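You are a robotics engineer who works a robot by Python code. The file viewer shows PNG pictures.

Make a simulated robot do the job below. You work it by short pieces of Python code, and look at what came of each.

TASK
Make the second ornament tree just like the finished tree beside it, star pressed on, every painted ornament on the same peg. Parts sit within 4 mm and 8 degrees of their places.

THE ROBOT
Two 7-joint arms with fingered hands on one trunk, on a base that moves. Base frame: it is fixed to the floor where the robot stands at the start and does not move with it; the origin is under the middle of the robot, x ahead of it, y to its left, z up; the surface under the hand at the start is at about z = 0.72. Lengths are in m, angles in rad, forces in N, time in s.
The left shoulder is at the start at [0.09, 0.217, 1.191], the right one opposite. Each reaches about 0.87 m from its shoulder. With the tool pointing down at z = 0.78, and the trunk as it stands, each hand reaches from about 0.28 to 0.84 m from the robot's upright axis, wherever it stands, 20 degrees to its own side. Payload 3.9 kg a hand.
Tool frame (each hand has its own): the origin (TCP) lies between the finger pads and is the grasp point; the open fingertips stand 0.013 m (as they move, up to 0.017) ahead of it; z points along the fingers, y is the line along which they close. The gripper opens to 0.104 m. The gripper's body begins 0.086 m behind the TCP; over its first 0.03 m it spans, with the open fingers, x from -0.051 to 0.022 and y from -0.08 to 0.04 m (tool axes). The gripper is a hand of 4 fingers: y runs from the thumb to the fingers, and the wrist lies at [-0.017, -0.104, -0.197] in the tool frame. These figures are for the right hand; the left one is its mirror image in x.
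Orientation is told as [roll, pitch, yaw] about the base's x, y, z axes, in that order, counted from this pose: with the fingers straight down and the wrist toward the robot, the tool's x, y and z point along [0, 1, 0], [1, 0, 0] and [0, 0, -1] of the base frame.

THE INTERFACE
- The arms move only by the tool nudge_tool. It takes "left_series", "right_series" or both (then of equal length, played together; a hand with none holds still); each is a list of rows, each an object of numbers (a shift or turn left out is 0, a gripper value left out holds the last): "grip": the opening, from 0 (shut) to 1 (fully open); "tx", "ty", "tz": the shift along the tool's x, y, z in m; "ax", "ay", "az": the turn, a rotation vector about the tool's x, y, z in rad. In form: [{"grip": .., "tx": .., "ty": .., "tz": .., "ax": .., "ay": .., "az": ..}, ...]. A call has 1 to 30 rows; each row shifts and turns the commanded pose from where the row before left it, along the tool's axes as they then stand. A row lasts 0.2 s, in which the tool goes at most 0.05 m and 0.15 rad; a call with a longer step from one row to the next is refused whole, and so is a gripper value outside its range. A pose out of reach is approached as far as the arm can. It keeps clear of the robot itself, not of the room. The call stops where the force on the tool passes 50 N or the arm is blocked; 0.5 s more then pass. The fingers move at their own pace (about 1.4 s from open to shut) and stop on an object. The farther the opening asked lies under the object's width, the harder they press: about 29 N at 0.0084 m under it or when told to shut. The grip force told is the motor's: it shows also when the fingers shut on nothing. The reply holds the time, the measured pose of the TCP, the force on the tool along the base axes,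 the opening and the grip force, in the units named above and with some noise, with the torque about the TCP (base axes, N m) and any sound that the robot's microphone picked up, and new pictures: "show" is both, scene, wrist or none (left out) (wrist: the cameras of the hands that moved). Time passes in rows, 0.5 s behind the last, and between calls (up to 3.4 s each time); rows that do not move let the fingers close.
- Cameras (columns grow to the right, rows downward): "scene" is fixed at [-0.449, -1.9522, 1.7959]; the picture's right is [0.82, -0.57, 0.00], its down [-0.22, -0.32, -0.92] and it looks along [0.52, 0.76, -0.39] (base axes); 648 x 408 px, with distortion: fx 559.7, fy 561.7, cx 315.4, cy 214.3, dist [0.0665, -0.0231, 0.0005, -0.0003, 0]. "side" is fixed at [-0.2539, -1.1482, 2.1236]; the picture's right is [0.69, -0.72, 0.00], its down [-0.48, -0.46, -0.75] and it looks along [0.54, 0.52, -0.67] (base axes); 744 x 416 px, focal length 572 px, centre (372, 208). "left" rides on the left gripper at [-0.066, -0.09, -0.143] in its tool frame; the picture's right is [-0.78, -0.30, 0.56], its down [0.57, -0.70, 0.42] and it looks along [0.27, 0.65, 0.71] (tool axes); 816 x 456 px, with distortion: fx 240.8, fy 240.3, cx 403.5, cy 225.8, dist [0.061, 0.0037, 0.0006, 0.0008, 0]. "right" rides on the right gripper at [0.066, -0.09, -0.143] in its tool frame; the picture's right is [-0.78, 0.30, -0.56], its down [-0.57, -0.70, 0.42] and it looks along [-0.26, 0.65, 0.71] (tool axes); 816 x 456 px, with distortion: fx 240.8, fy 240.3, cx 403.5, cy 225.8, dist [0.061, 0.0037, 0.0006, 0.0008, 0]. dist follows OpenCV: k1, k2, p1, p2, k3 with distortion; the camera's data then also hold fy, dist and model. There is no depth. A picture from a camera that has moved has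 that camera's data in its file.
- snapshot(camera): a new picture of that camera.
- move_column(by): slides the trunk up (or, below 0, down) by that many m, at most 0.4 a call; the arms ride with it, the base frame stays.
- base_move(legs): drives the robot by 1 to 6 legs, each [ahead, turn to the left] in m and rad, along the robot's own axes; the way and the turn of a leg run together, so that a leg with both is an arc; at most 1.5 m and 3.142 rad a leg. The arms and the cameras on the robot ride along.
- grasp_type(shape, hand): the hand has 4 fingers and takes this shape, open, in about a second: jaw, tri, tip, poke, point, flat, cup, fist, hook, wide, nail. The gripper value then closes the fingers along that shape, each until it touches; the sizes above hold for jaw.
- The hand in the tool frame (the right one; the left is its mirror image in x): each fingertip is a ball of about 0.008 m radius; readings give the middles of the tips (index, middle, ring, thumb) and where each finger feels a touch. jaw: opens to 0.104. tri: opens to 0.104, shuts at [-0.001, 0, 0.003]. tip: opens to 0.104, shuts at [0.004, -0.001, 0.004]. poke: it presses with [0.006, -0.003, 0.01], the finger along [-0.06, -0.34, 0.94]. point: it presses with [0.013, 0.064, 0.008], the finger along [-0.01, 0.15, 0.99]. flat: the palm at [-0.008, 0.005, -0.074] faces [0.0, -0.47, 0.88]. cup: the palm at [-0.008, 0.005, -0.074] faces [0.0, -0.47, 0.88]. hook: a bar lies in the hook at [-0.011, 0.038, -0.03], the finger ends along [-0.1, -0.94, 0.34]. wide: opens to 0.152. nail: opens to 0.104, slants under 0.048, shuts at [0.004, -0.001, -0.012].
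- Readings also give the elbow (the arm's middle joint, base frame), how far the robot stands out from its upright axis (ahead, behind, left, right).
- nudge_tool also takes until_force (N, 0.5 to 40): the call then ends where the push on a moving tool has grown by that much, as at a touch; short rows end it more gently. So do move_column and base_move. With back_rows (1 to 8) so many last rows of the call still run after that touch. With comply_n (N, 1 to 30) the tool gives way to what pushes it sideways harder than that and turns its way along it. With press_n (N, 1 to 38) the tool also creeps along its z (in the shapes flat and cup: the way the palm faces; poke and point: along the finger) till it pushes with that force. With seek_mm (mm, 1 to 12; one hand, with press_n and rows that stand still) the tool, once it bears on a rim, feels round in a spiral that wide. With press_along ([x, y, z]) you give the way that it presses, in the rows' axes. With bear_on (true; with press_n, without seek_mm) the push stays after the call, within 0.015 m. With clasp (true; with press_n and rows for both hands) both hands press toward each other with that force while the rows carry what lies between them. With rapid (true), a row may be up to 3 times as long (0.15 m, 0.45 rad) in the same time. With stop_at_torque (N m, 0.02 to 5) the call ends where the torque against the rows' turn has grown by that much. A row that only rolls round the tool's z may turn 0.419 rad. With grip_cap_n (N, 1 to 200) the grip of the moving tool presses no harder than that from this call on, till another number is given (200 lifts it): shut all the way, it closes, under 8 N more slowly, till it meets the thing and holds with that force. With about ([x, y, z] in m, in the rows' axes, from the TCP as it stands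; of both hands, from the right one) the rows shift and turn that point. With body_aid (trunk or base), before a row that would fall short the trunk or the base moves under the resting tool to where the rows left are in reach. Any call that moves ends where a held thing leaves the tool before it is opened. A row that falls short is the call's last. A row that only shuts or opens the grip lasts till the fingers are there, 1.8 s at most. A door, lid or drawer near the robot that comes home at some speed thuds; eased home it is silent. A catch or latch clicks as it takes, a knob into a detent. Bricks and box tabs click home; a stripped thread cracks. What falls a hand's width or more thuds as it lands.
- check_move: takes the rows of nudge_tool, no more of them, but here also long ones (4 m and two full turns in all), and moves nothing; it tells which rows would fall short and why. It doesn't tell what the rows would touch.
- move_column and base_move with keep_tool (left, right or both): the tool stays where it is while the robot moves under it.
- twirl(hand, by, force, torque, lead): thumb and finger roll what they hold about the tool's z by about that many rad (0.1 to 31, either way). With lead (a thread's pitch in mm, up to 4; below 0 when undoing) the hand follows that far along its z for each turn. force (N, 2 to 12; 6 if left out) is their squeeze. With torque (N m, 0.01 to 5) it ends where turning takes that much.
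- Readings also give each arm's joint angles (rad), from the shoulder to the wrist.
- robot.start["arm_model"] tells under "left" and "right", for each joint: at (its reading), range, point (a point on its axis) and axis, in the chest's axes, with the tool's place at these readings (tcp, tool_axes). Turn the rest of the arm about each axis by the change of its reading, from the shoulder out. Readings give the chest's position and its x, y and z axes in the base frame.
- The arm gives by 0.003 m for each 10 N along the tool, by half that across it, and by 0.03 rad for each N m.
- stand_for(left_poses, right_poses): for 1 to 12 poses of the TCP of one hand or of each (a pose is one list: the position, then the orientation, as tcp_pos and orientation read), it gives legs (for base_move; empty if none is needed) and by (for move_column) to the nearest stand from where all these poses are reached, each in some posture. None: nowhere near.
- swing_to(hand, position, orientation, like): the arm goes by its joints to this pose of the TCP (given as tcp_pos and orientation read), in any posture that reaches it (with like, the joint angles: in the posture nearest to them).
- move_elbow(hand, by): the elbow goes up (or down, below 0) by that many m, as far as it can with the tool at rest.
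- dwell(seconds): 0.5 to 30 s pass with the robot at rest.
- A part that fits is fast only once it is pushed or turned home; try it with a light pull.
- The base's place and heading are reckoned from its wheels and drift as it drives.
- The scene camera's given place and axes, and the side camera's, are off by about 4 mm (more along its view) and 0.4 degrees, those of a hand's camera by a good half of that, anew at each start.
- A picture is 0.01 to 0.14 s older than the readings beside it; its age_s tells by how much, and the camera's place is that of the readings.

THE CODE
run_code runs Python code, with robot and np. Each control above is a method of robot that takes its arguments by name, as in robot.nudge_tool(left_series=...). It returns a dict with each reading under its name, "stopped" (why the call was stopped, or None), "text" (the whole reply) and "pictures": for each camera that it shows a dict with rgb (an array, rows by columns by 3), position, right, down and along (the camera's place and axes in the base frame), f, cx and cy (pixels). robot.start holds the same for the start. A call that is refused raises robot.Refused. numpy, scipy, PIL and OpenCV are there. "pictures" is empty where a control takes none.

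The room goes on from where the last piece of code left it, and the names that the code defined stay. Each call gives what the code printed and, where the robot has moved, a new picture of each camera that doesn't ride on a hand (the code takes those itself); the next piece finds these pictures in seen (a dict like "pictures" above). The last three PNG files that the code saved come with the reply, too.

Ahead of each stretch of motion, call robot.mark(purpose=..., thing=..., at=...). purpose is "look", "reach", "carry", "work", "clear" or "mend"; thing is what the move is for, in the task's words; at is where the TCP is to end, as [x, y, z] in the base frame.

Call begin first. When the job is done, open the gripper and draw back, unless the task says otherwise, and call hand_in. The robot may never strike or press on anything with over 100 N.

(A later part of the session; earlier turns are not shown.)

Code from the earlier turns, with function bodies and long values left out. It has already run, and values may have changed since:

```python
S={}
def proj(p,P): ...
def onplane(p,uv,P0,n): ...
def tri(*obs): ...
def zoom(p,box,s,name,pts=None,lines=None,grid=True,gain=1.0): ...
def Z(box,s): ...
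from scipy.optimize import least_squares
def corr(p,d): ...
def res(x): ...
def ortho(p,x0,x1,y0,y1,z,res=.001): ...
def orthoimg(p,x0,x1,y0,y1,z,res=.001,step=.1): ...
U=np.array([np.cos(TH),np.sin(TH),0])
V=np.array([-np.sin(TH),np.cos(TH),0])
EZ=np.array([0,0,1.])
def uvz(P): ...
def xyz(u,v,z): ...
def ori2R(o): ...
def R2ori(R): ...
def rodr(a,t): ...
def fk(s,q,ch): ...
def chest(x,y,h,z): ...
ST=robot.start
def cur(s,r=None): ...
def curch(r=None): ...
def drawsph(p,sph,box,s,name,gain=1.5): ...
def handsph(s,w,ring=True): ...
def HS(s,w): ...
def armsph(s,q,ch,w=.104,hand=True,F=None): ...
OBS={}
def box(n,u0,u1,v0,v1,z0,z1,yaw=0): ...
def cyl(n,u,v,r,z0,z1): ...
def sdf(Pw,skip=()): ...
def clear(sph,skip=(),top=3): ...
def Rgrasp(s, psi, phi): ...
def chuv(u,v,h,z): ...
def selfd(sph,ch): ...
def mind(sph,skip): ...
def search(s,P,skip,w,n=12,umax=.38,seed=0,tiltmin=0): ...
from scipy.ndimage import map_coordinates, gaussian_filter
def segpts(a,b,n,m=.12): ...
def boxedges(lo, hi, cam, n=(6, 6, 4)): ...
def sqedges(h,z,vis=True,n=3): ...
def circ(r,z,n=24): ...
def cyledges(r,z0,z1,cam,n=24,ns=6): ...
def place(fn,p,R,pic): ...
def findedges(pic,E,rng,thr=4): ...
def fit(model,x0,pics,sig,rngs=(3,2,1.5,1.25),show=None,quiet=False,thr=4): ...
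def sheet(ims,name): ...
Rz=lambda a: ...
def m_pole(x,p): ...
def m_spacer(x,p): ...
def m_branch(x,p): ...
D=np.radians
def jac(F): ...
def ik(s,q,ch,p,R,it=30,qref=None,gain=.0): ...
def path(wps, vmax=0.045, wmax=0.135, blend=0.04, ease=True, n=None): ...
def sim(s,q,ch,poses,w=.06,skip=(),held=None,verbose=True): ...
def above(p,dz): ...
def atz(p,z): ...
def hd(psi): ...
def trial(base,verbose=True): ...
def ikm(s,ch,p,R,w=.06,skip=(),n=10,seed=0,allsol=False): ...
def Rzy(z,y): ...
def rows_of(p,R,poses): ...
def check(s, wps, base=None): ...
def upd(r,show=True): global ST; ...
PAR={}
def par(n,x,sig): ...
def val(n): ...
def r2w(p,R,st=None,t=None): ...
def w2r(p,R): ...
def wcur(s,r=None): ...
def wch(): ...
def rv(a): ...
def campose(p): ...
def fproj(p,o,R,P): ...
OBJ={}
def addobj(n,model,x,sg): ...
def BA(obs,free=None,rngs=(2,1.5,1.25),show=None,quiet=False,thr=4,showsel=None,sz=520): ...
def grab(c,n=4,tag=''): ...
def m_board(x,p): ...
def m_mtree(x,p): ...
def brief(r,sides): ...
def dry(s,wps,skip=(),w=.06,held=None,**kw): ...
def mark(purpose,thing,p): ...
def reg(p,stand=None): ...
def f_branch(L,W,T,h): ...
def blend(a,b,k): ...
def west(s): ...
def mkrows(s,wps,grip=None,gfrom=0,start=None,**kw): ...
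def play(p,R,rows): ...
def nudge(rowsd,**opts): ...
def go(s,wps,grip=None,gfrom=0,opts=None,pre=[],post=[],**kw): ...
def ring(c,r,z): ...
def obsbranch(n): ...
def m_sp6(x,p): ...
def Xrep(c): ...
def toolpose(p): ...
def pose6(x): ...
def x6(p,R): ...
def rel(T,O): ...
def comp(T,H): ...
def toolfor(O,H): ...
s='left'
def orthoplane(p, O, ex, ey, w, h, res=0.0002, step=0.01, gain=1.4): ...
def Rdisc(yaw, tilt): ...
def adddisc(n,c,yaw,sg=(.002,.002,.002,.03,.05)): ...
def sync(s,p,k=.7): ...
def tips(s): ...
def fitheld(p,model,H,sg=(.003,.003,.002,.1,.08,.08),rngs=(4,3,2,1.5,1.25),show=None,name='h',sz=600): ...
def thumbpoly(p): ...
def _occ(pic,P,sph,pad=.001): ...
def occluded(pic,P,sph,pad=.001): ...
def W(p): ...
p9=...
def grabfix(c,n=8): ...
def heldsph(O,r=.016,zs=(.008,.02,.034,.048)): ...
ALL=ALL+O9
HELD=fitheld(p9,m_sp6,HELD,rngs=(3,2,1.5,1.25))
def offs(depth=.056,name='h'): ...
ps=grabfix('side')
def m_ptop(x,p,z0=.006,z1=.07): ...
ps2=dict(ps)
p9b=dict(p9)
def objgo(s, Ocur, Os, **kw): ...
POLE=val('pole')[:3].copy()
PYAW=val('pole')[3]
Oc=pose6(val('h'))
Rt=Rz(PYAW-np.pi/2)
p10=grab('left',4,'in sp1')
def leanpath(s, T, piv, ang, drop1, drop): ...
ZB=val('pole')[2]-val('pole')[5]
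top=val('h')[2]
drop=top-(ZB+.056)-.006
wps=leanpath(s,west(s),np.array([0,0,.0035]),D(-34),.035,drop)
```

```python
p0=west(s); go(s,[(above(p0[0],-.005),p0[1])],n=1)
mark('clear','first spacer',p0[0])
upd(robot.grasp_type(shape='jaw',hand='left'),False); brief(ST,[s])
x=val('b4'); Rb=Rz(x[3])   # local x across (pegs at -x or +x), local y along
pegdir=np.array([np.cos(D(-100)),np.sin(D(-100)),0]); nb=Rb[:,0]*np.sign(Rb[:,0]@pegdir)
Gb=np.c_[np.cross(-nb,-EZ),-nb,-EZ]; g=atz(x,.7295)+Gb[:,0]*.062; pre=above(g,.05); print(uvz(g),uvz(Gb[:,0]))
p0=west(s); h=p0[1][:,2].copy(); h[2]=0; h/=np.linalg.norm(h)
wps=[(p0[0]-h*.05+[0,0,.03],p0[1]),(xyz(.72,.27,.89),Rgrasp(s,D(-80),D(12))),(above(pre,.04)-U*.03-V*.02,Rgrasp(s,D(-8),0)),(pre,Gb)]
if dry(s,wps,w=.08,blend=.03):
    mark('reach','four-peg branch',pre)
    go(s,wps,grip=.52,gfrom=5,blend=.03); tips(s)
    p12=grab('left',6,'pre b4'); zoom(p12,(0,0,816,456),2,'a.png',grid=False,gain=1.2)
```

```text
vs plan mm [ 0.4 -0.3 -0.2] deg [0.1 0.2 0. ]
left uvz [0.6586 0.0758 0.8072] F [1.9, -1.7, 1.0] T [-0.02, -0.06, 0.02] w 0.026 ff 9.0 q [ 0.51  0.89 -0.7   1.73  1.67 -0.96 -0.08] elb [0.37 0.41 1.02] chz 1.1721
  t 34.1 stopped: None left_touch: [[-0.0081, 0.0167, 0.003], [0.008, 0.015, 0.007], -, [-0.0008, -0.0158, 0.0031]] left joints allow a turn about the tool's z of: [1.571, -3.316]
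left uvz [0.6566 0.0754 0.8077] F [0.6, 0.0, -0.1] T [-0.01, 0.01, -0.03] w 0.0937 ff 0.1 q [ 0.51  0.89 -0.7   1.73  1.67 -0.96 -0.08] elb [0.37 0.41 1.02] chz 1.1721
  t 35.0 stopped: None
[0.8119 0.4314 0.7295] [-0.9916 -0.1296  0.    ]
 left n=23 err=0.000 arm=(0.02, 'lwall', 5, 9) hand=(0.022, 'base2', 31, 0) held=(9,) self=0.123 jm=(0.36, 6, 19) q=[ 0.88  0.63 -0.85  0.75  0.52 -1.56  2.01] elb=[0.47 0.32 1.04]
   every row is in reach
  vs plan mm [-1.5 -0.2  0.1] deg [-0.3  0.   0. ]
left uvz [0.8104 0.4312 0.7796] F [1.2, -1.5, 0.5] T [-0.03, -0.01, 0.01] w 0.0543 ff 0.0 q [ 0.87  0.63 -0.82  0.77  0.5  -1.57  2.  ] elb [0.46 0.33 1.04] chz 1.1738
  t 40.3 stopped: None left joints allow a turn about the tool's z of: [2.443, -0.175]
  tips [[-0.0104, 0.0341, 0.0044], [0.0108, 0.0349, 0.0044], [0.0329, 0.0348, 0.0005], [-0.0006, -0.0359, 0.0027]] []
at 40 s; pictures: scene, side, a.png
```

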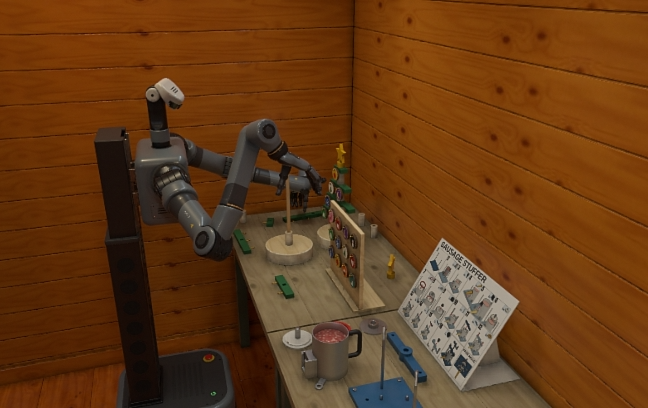

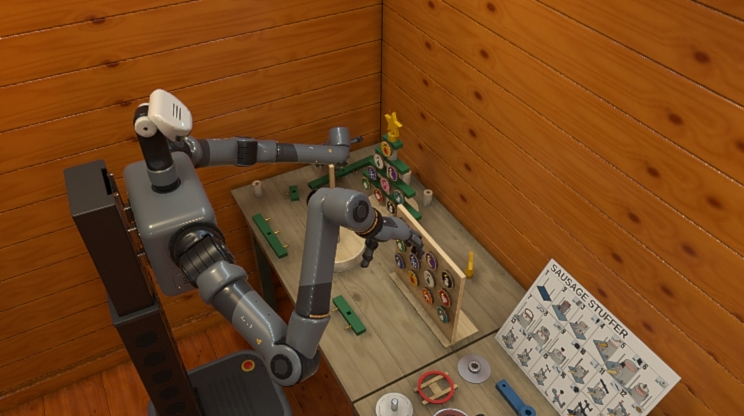

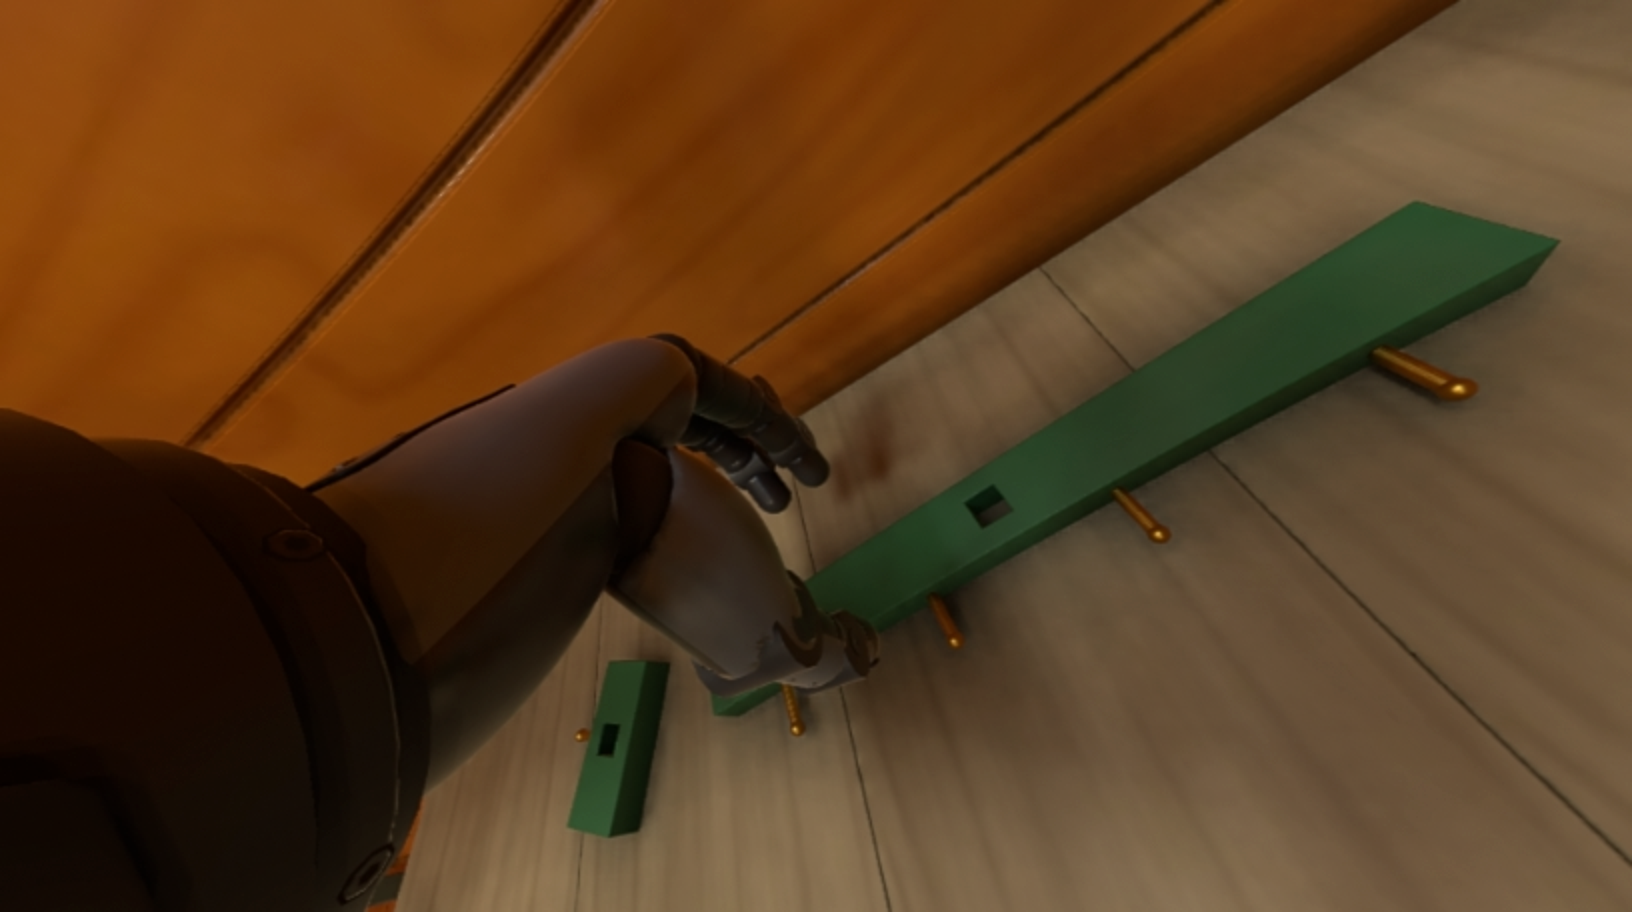

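```python
O12=[(p12,'b4'),(p12,'b1')]
BA(O12,free=['j'],rngs=(4,3,2),quiet=True,thr=2.5); ALL=ALL+O12
BA(ALL,rngs=(1.5,1.25),quiet=True,thr=2.5,show='a.png',showsel=lambda p,n:p is p12,sz=1200); print(val('he_left'),val('b4'),val('b1'),val(p12['id']))
sync('left',p12); x=val('b4'); g=atz(x,x[2]-.003)+Gb[:,0]*.062
wps=[(g,Gb)]
if dry(s,wps,vmax=.02,skip=('b4',)):
    mark('reach','four-peg branch',g)
    go(s,wps,vmax=.02,post=[dict(grip=.2),{},{}],opts=dict(grip_cap_n=25)); tips(s)
    p13=grab('left',6,'held b4')
```

```text
[-0.002   0.0002  0.0026  0.0031 -0.0055  0.0016] [ 0.9645  0.1561  0.7335 -1.7456  0.3066  0.032   0.0172  0.0133] [ 0.7458  0.1968  0.7341 -0.609   0.0716  0.0321  0.0176  0.0134] [ 0.0019  0.0005  0.0005  0.0005 -0.0009  0.0013]
 left n=5 err=0.000 arm=(0.038, 'mo0', 11, 4) hand=(0.06, 'mb0', 48, 4) held=(9,) self=0.103 jm=(0.31, 4, 4) q=[ 0.97  0.44 -0.97  0.34  0.59 -1.33  1.98] elb=[0.48 0.27 1.04]
   every row is in reach
  vs plan mm [-1.6  0.4  1.8] deg [ 0.1 -0.2 -0.2]
left uvz [0.8098 0.4313 0.7323] F [-1.2, -2.4, 3.8] T [-0.09, 0.01, -0.01] w 0.0267 ff 22.0 q [ 0.91  0.5  -0.89  0.49  0.51 -1.4   2.  ] elb [0.48 0.29 1.04] chz 1.1738
  t 42.7 stopped: None left_mean force: [0.04, -1.32, 4.4] left_touch: [[-0.0086, 0.0145, 0.0044], [0.0115, 0.013, 0.0032], [0.0311, 0.0135, 0.0005], [-0.0005, -0.0199, 0.0037]] right_mean force: [-0.04, 0.08, 0.05] left joints allow a turn about the tool's z of: [1.745, 0.0]
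  tips [[-0.0083, 0.0193, 0.0038], [0.0106, 0.0183, 0.0032], [0.0313, 0.0195, -0.0009], [-0.0002, -0.0244, 0.0031]] ['left_touch: [[-0.0086, 0.0145, 0.0044], [0.0115, 0.013, 0.0032], [0.0311, 0.0135, 0.0005], [-0.0005, -0.0199, 0.0037]]']
at 43 s; pictures: scene, side, a.png
```

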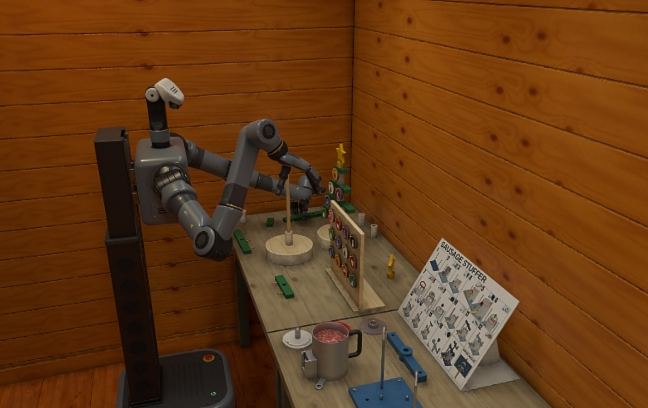

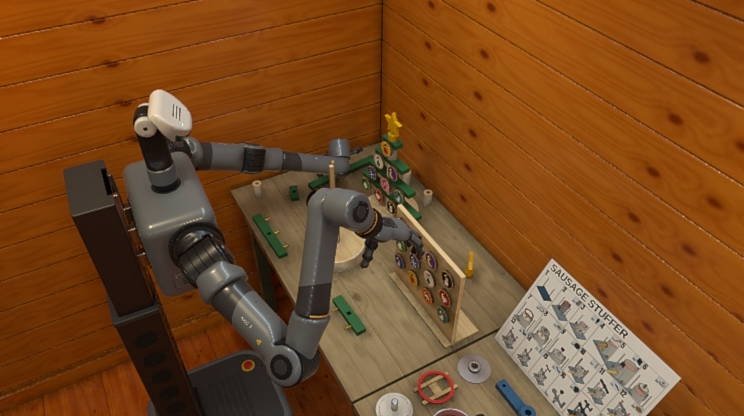

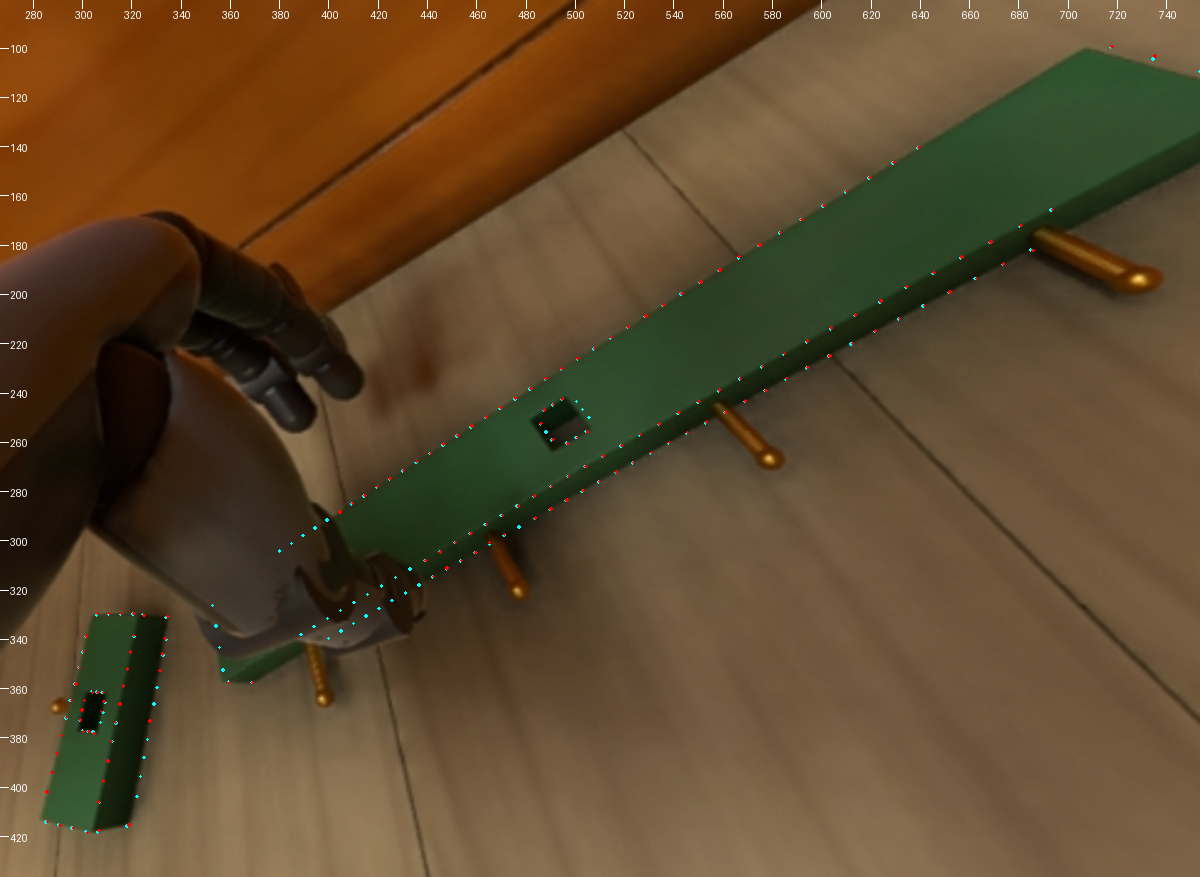

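```python
def mk_br6(L,pegs):
    def f(c):
        W_,T=.032,.018
        E=boxedges((-W_/2,-L/2,-T),(W_/2,L/2,0),c,(6,14*int(round(L/.077)),2))
        return np.vstack([E,sqedges(.0135/2,0,c[2]>0,n=5)])
    return lambda x,p:place(f,x[:3],rv(np.array([x[4],x[5],0]))@Rz(x[3]),p)
M4=mk_br6(.3068,None); M3=mk_br6(.229,None); M2=mk_br6(.1505,None); M1=mk_br6(.0718,None)
def score(p,model,x):
    w=W(p) if '_w' not in p else p['_w']; E=model(x,w); ok=(E[:,6]>0)&~occluded(w,E[:,:3],w.get('occ')); return E,ok
def fitheld(p,model,H,sg=(.003,.003,.002,.1,.08,.08),rngs=(6,5,4,3,2,1.5,1.25),show=None,name='h',sz=600,thr=3):
    addobj(name,model,x6(*comp(toolpose(p),H)),sg); BA([(p,name)],free=[name],rngs=rngs,show=show,quiet=True,sz=sz,thr=thr)
    x=val(name); H2=rel(toolpose(p),pose6(x)); print(' held: yaw,tilts deg',np.degrees(x[3:]).round(1),'pos',x[:3],'in tool mm',(H2[0]*1000).round(1)); return H2
# branch frame: pegs on the local -x side
HELD=(np.array([-.062,-.002,-.002]),np.c_[[0,1.,0],[1.,0,0],[0,0,-1.]])
HELD=fitheld(p13,M4,HELD,show='a.png',sz=1000)
def brsph(H,L): return np.array([[*(H[0]+H[1]@[x,y,-.009]),.012] for y in np.linspace(-L/2+.008,L/2-.008,int(L/.02)) for x in (.006,-.008,-.028)])
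hs=brsph(HELD,.307); OBS.pop('b4',None); cyl('stack',.66,.072,.017,.767,.823)
T0=west(s); Oh=(above(POLE,.018+.014),Rz(PYAW)); Th=toolfor(Oh,HELD); Rr=lambda a:Rz(D(a))@T0[1]
wps=[(above(T0[0],.07)-U*.01,T0[1]),(xyz(.66,.37,1.0),Rr(-8)),(xyz(.62,.29,1.135),Rr(-35)),(above(Th[0],.02)+V*.03,Rr(-90)),Th]
if dry(s,wps,held=hs,w=.03,blend=.035,vmax=.04,wmax=.12) and abs(val('h')[4:]).max()<.1:
    mark('carry','four-peg branch',Th[0])
    go(s,wps,blend=.035,vmax=.04,wmax=.12); tips(s)
    p14=grab('left',6,'hover b4'); zoom(p14,(0,0,816,456),2,'b.png',grid=False,gain=1.2)
```

```text
held: yaw,tilts deg [80.9  0.8  0.2] pos [0.9604 0.1582 0.7327] in tool mm [-58.2   2.2   0.3]
 left n=24 err=0.000 arm=(0.035, 'lwall', 5, 8) hand=(0.046, 'pole', 7, 23) held=(0.011, 'pole', 21, 23) self=0.115 jm=(0.1, 4, 15) q=[ 1.83  1.54 -1.52  2.38  1.36 -1.2   1.3 ] elb=[0.36 0.45 1.31]
   every row is in reach
  vs plan mm [-0.2 -0.6 -1.4] deg [0.3 0.1 0. ]
left uvz [0.6609 0.1297 1.1111] F [0.1, 0.7, -0.6] T [0.07, -0.01, 0.0] w 0.025 ff 13.9 q [ 1.21  1.39 -0.83  2.35  1.26 -1.48  1.23] elb [0.4  0.45 1.22] chz 1.1717
  t 48.0 stopped: None left_touch: [[-0.0082, 0.0132, 0.0045], [0.0116, 0.0123, 0.0034], [0.0314, 0.0129, -0.0001], [0.0016, -0.0193, 0.0024]] left joints allow a turn about the tool's z of: [3.84, -2.443]
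  tips [[-0.0079, 0.0179, 0.0044], [0.0113, 0.0186, 0.0047], [0.0313, 0.0195, -0.0009], [0.0008, -0.0256, 0.0034]] ['left_touch: [[-0.0082, 0.0132, 0.0045], [0.0116, 0.0123, 0.0034], [0.0314, 0.0129, -0.0001], [0.0016, -0.0193, 0.0024]]']
at 48 s; pictures: scene, side, a.png, b.png
```

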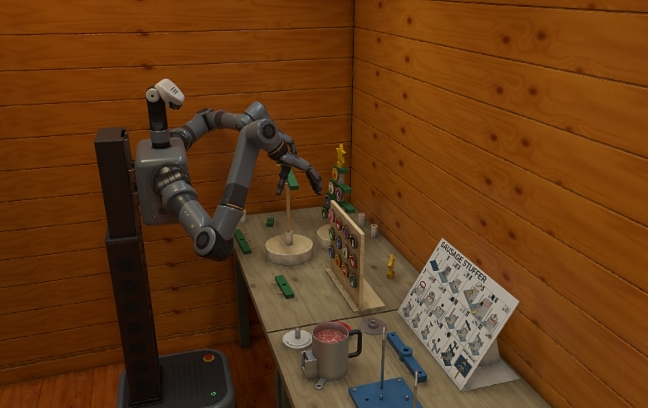

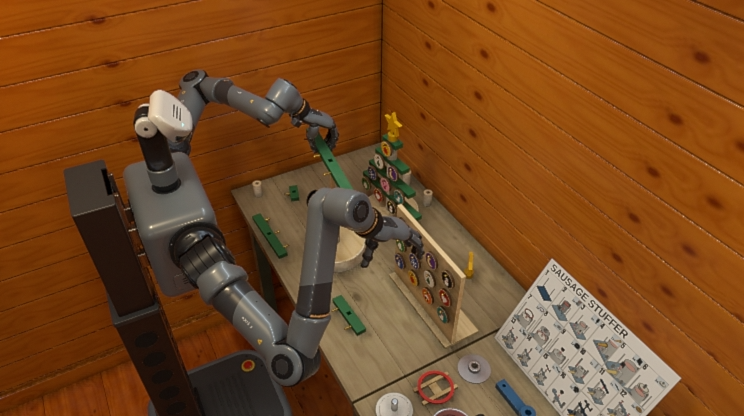

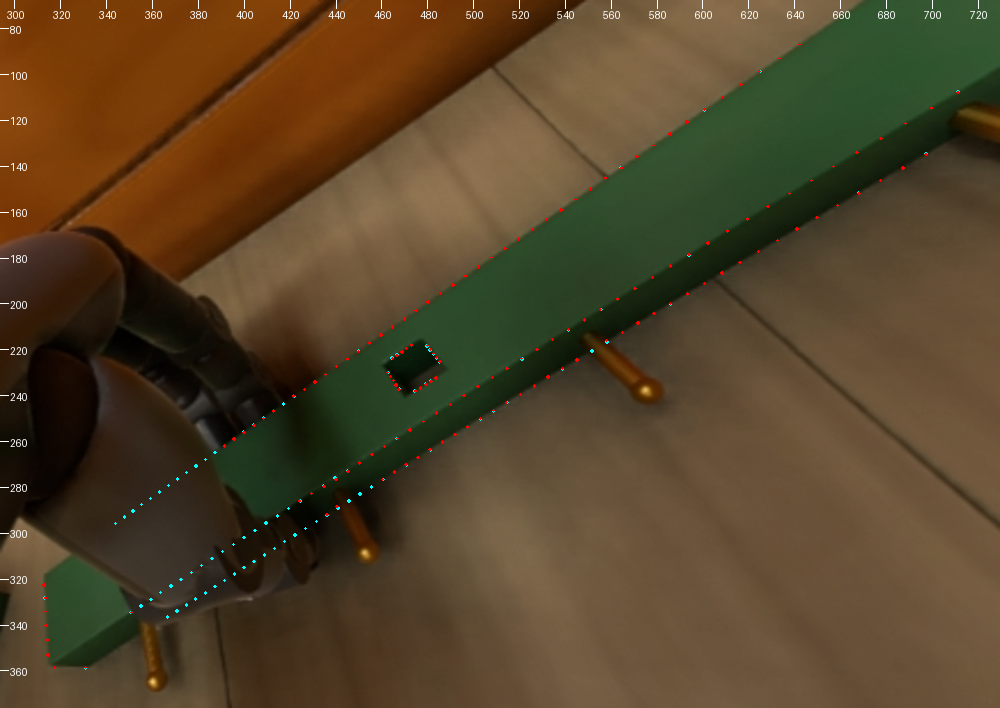

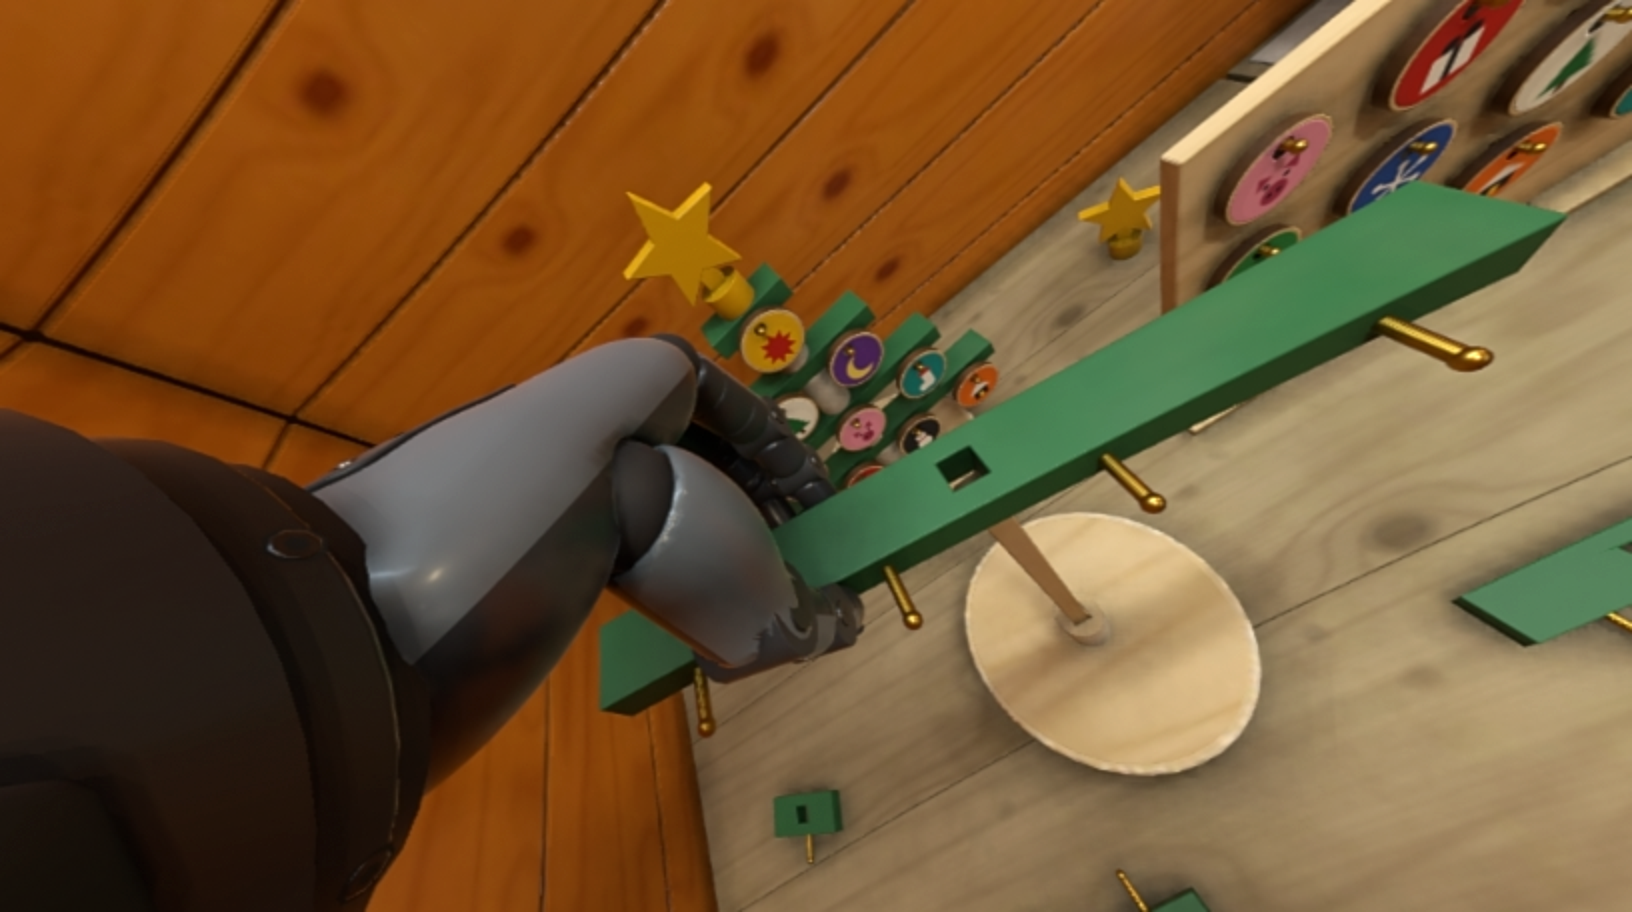

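```python
def pnp(p,model_pts,uvs,O0):
    w=W(p)
    def f(x): O=pose6(x); return (proj(w,np.array(model_pts)@O[1].T+O[0])-np.array(uvs)).ravel()
    o=least_squares(f,x6(*O0)); print(' pnp res',np.abs(o.fun).max().round(2)); return rel(toolpose(p),pose6(o.x))
L=.3068/2; h=.00675
pts=[(.016,-L,0),(-.016,-L,0),(-.016,-L,-.018),(0,0,0),(-.016,L,0),(.016,L,0),(-.016,L,-.018)]
uvs=np.array([(1413,180),(1566,214),(1519,269),(962,468),(599,709),(599,626),(631,715)])/2-.25
H=pnp(p14,pts,uvs,comp(toolpose(p14),HELD))
O14=[(p14,k) for k in ['rack','mtree','m_sun','m_moon','m_sock','m_pig','b1','b2']]
Oc=comp(toolpose(p14),H); p14['extra']=[np.array([[*(Oc[0]+Oc[1]@[0,y,-.009]),.02] for y in np.linspace(-.145,.145,30)])]
BA(O14,free=['j'],rngs=(3,2,1.5)); print(val(p14['id']))
old=val('pole').copy(); addobj('pole2',lambda x,p:m_pole(np.r_[x[:2],old[2],x[2],old[4],.257],p),[*old[:2],old[3]],[.002,.002,.03])
BA([(p14,'pole2')],free=['pole2'],rngs=(3,2,1.5)); print('pole moved',uvz(np.r_[val('pole2')[:2]-old[:2],0])*1000)
p14['extra']=[]
HELD=fitheld(p14,M4,H,show='a.png',sz=1200,rngs=(3,2,1.5,1.25)); offs(.018)
i1=zoom(seen['side'],(300,120,370,200),11,None,gain=1.3); i2=zoom(seen['scene'],(270,140,330,210),12,None,gain=1.5); sheet([i1,i2],'b.png')
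```

```text
pnp res 1.61
j21:rack:29:0.35 j21:mtree:45:0.18 j21:m_sun:32:0.38 j21:m_moon:32:0.43 j21:m_sock:32:0.36 j21:m_pig:26:0.27 j21:b1:60:0.26 j21:b2:29:0.78
[-0.0003 -0.0006 -0.0008  0.0003  0.0007  0.0001]
pole2 [ 0.6496 -0.1295 -0.334 ] sd [0.0002 0.0002 0.0268]
j21:pole2:53:0.10
pole moved [-1.4011 -0.0451  0.    ]
 held: yaw,tilts deg [-20.2   9.4  -2.2] pos [ 0.6487 -0.1309  1.1037] in tool mm [-59.2   1.2   9.6]
 hole mouth - pole top, uvz mm [-2.   1.3  4.6] yaw diff -0.8 tilt [ 9.4 -2.2]
at 48 s; pictures: a.png, b.png
```

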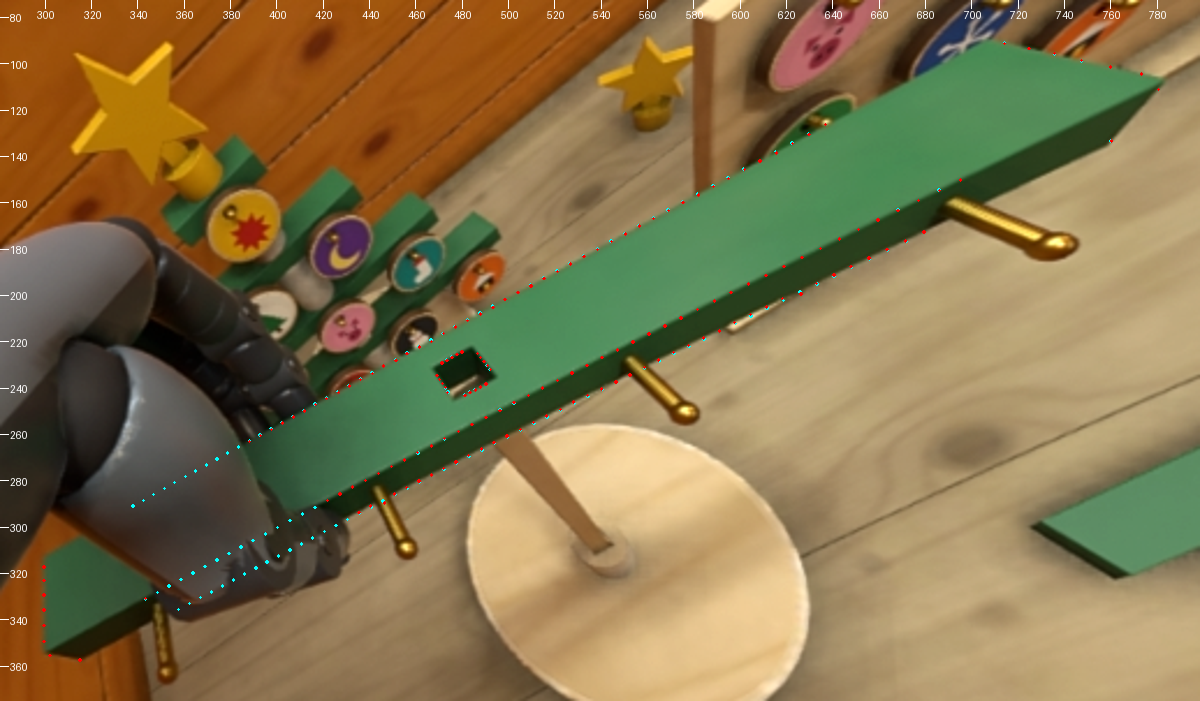

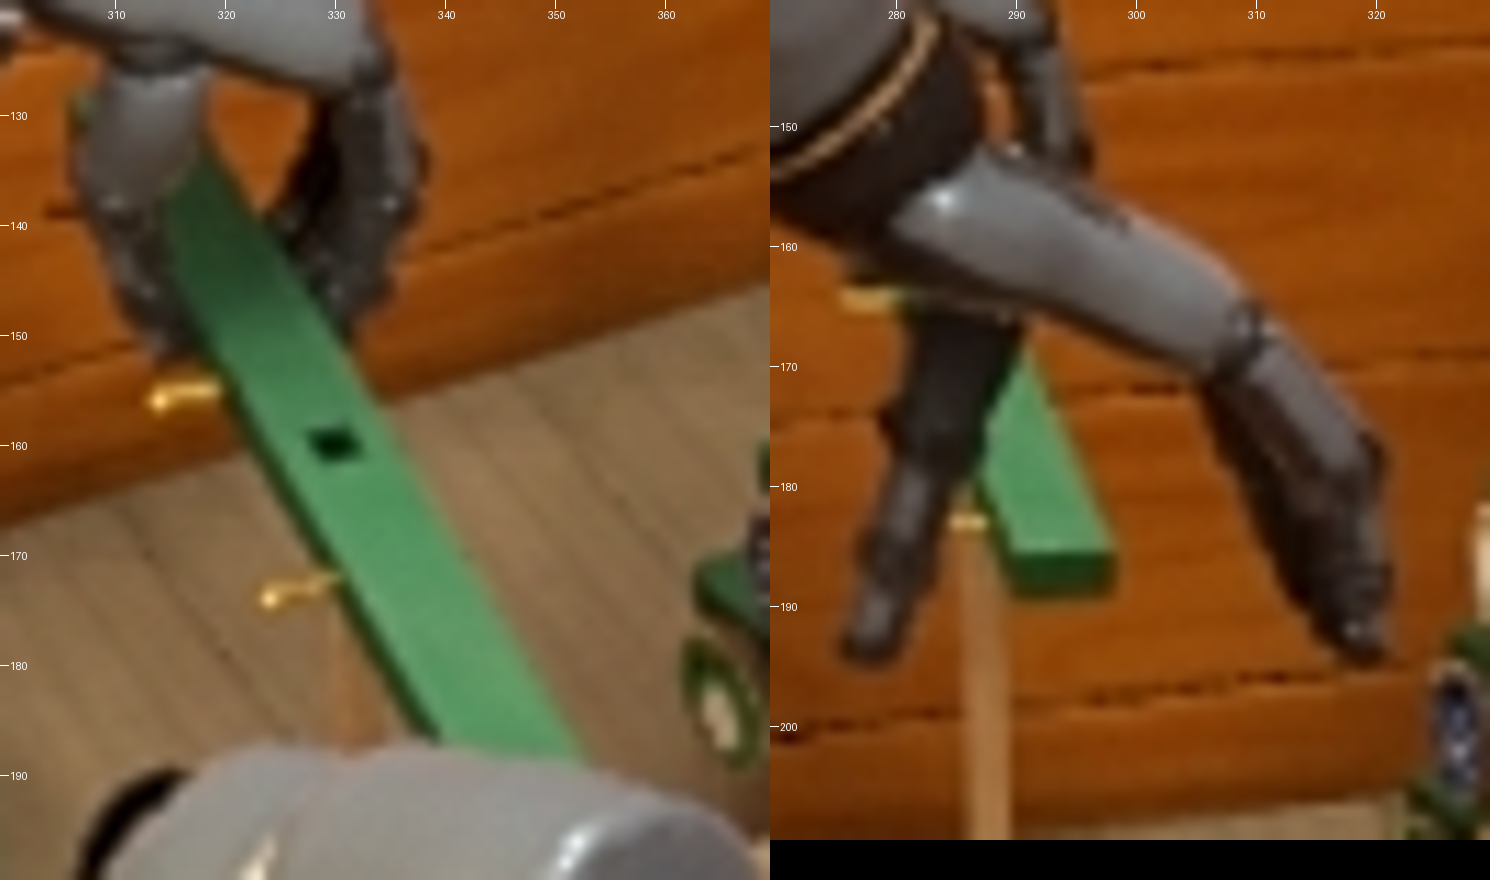

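```python
def shift(a,b,box):
    A=gaussian_filter(a[box[1]:box[3],box[0]:box[2]].astype(float).mean(2),.7); B=gaussian_filter(b[box[1]:box[3],box[0]:box[2]].astype(float).mean(2),.7)
    gy,gx=np.gradient((A+B)/2); M=np.c_[gx.ravel(),gy.ravel(),A.ravel(),np.ones(A.size)]
    return np.linalg.lstsq(M,(A-B).ravel(),rcond=None)[0][:2]
sc=grabfix('scene'); sd=grabfix('side')
print('scene pole',shift(S['scene']['rgb'],sc['rgb'],(280,200,296,212)),'base',shift(S['scene']['rgb'],sc['rgb'],(260,238,282,262)),shift(S['scene']['rgb'],sc['rgb'],(296,238,316,264)),'rack',shift(S['scene']['rgb'],sc['rgb'],(340,215,370,270)))
print('side base',shift(S['side']['rgb'],sd['rgb'],(342,250,370,272)))
w=W(p14); x=val('pole'); sq=lambda c:np.array([[a,b,0] for a,b in [(1,1),(1,-1),(-1,-1),(-1,1),(1,1)]])*.0058@Rz(x[3]).T+c
O=pose6(val('h')); hb=np.array([[a*.00675,b*.00675,-.018] for a,b in [(1,1),(1,-1),(-1,-1),(-1,1),(1,1)]])@O[1].T+O[0]
zoom(w,(460,215,520,280),16,'a.png',gain=1.5,lines=[sq(x[:3]),hb]+[np.array([q,q-[0,0,.2]]) for q in sq(x[:3])])
```

```text
scene pole [-0.0405 -0.0145] base [-0.1864  0.2642] [ 0.0808 -0.0823] rack [0.0056 0.04  ]
side base [0.1999 0.4648]
at 48 s; pictures: a.png
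```

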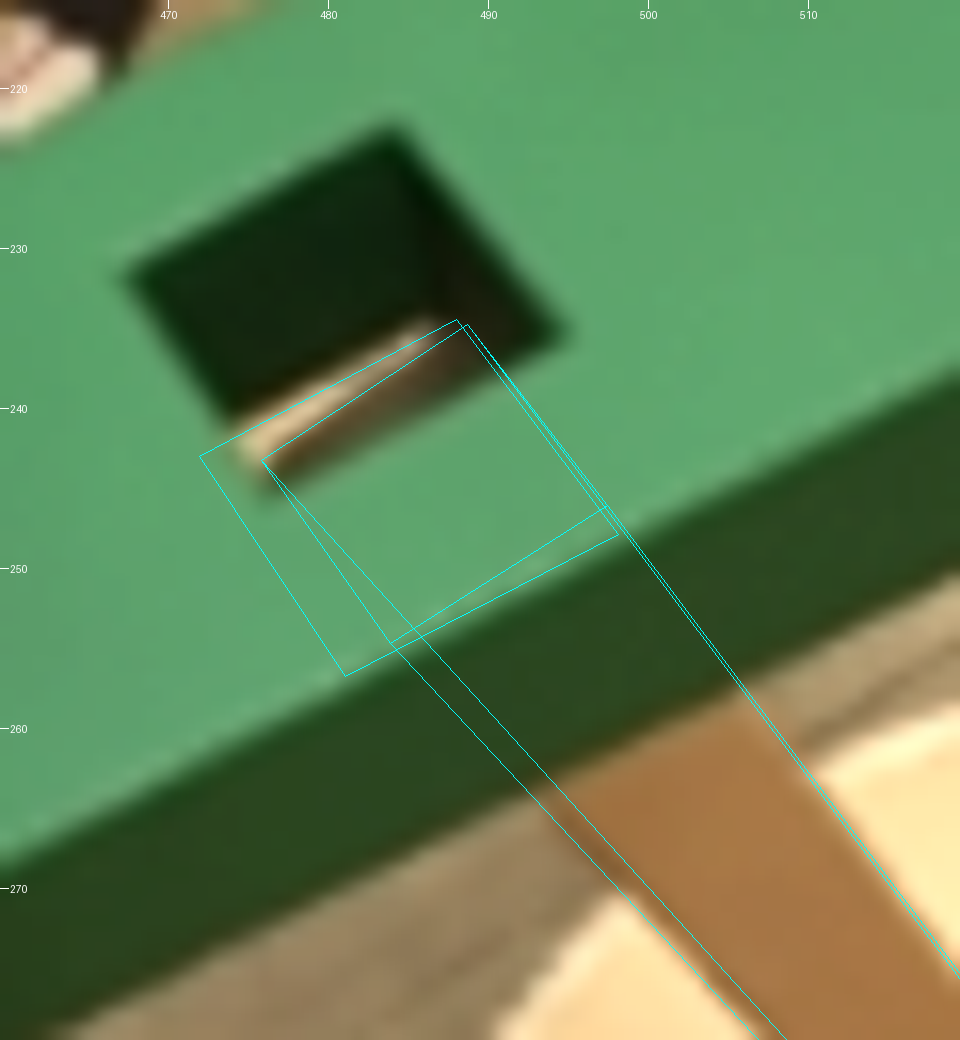

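```python
sync('left',p14); POLE=val('pole')[:3].copy(); PYAW=val('pole')[3]
Oc=pose6(val('h')); ax=Rz(PYAW)[:,0]; Rt=rv(-ax*D(1.0))@Rz(PYAW)
mark('carry','four-peg branch',above(west(s)[0],-.008))
objgo(s,Oc,[(above(POLE,.007)+Rt[:,2]*.018,Rt)],n=3,grip=0.,opts=dict(grip_cap_n=29)); tips(s)
p15=grab('left',4,'level b4'); Oc=comp(toolpose(p15),HELD); p15['extra']=[np.array([[*(Oc[0]+Oc[1]@[0,y,-.009]),.021] for y in np.linspace(-.145,.145,30)])]
OBJ['polel']=(['pole'],lambda p:m_pole(np.r_[val('pole')[:5],val('pole')[2]-STACK],p)); STACK=.823
BA([(p15,k) for k in ['rack','mtree','m_sun','m_moon','m_sock','b1','b2','polel','ptop']],free=['j'],rngs=(3,2,1.5)); p15['extra']=[]
HELD=fitheld(p15,M4,HELD,show='b.png',sz=1000); offs(.018)
def thru(p,name='a.png',depth=.018):
    w=W(p); x=val('pole'); O=pose6(val('h')); C=np.array([(1,1),(1,-1),(-1,-1),(-1,1),(1,1)])
    top=np.c_[C*.0058,np.zeros(5)]@Rz(x[3]).T+x[:3]; hb=np.c_[C*.00675,np.full(5,-depth)]@O[1].T+O[0]; c=proj(w,x[:3])[0].astype(int)
    zoom(w,(c[0]-35,c[1]-35,c[0]+35,c[1]+35),11,name,gain=1.5,lines=[top,hb]+[np.array([q,q-[0,0,.2]]) for q in top])
thru(p15)
```

```text
vs plan mm [ 0.2 -0.5 -1. ] deg [ 0.   0.1 -0.3]
left uvz [0.6616 0.1319 1.1031] F [0.1, -0.9, -1.5] T [0.06, 0.04, -0.02] w 0.0214 ff 29.0 q [ 1.06  1.52 -0.74  2.39  1.3  -1.24  1.28] elb [0.36 0.47 1.22] chz 1.1717
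  t 49.0 stopped: None left_touch: [[-0.0081, 0.0132, 0.0042], [0.0106, 0.0137, 0.0028], [0.0307, 0.0128, -0.0001], [0.0013, -0.019, 0.0035]] left joints allow a turn about the tool's z of: [4.014, -1.92]
  tips [[-0.0079, 0.0179, 0.0044], [0.0113, 0.0183, 0.0042], [0.0313, 0.0195, -0.0009], [0.0011, -0.0238, 0.0029]] ['left_touch: [[-0.0081, 0.0132, 0.0042], [0.0106, 0.0137, 0.0028], [0.0307, 0.0128, -0.0001], [0.0013, -0.019, 0.0035]]']
j24:rack:49:0.11 j24:mtree:41:0.22 j24:m_sun:27:0.43 j24:m_moon:32:0.42 j24:m_sock:32:0.44 j24:b1:60:0.26 j24:b2:67:0.38 j24:polel:80:0.40 j24:ptop:29:0.45
 held: yaw,tilts deg [-19.8  -0.9  -0.1] pos [ 0.6511 -0.1291  1.1062] in tool mm [-59.    1.    9.8]
 hole mouth - pole top, uvz mm [0.1 0.4 6.9] yaw diff -0.5 tilt [-0.9 -0.1]
at 49 s; pictures: scene, side, b.png, a.png
```

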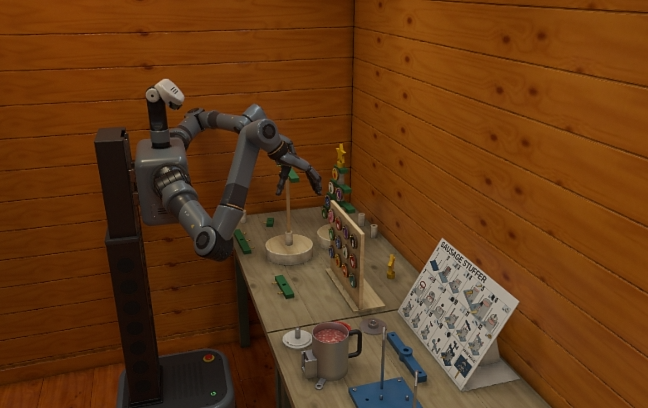

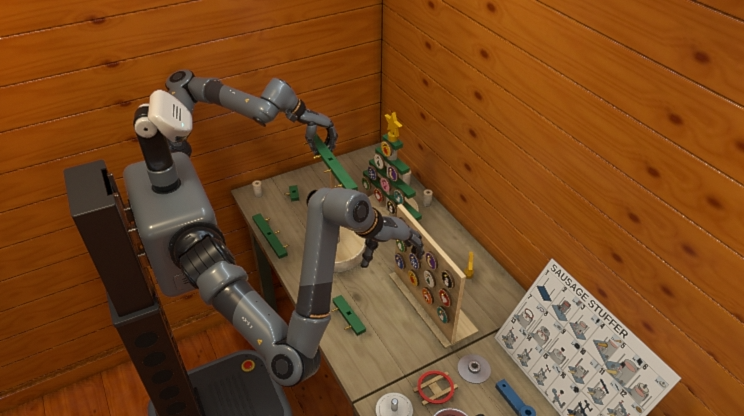

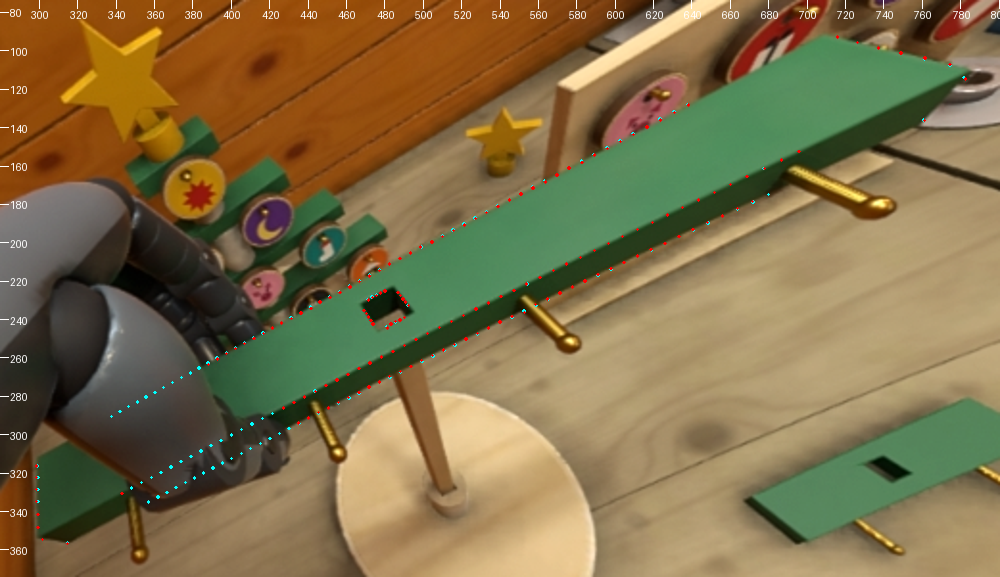

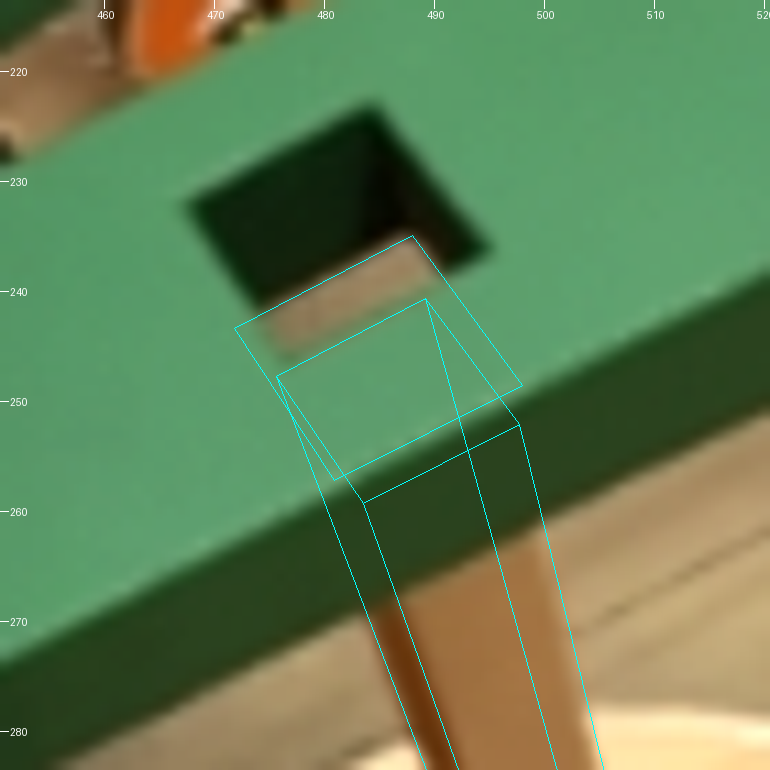

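```python
sync('left',p15); Oc=pose6(val('h')); Rt=Rz(PYAW); c=POLE+V*.0002
objgo(s,Oc,[(above(c,.018+.003),Rt),(above(c,-.008),Rt)],vmax=.005,blend=.002,opts=dict(until_force=3.5)); tips(s)
p16=grab('left',4,'in b4'); H2=fitheld(p16,M4,HELD); offs(.018); thru(p16)
```

```text
vs plan mm [-0.3  0.5 -0.7] deg [-0.1  0.1  0.1]
left uvz [0.6607 0.1323 1.0715] F [-0.2, 0.1, -0.9] T [0.05, -0.03, 0.0] w 0.0214 ff 28.9 q [ 1.01  1.5  -0.79  2.42  1.2  -1.22  1.32] elb [0.36 0.47 1.21] chz 1.1716
  t 51.2 stopped: None left_touch: [[-0.0084, 0.0135, 0.0044], [0.0116, 0.0123, 0.004], [0.031, 0.0134, 0.0002], [0.0011, -0.0187, 0.0028]] left joints allow a turn about the tool's z of: [4.014, -2.443]
  tips [[-0.0079, 0.0179, 0.0044], [0.0113, 0.0183, 0.0042], [0.0313, 0.0195, -0.0009], [0.0011, -0.0238, 0.0029]] ['left_touch: [[-0.0084, 0.0135, 0.0044], [0.0116, 0.0123, 0.004], [0.031, 0.0134, 0.0002], [0.0011, -0.0187, 0.0028]]']
 held: yaw,tilts deg [-18.8   0.3  -0.2] pos [ 0.651  -0.1298  1.0723] in tool mm [-60.1   1.1   9.7]
 hole mouth - pole top, uvz mm [  0.1   0.2 -27. ] yaw diff 0.6 tilt [ 0.3 -0.2]
at 51 s; pictures: scene, side, a.png
```

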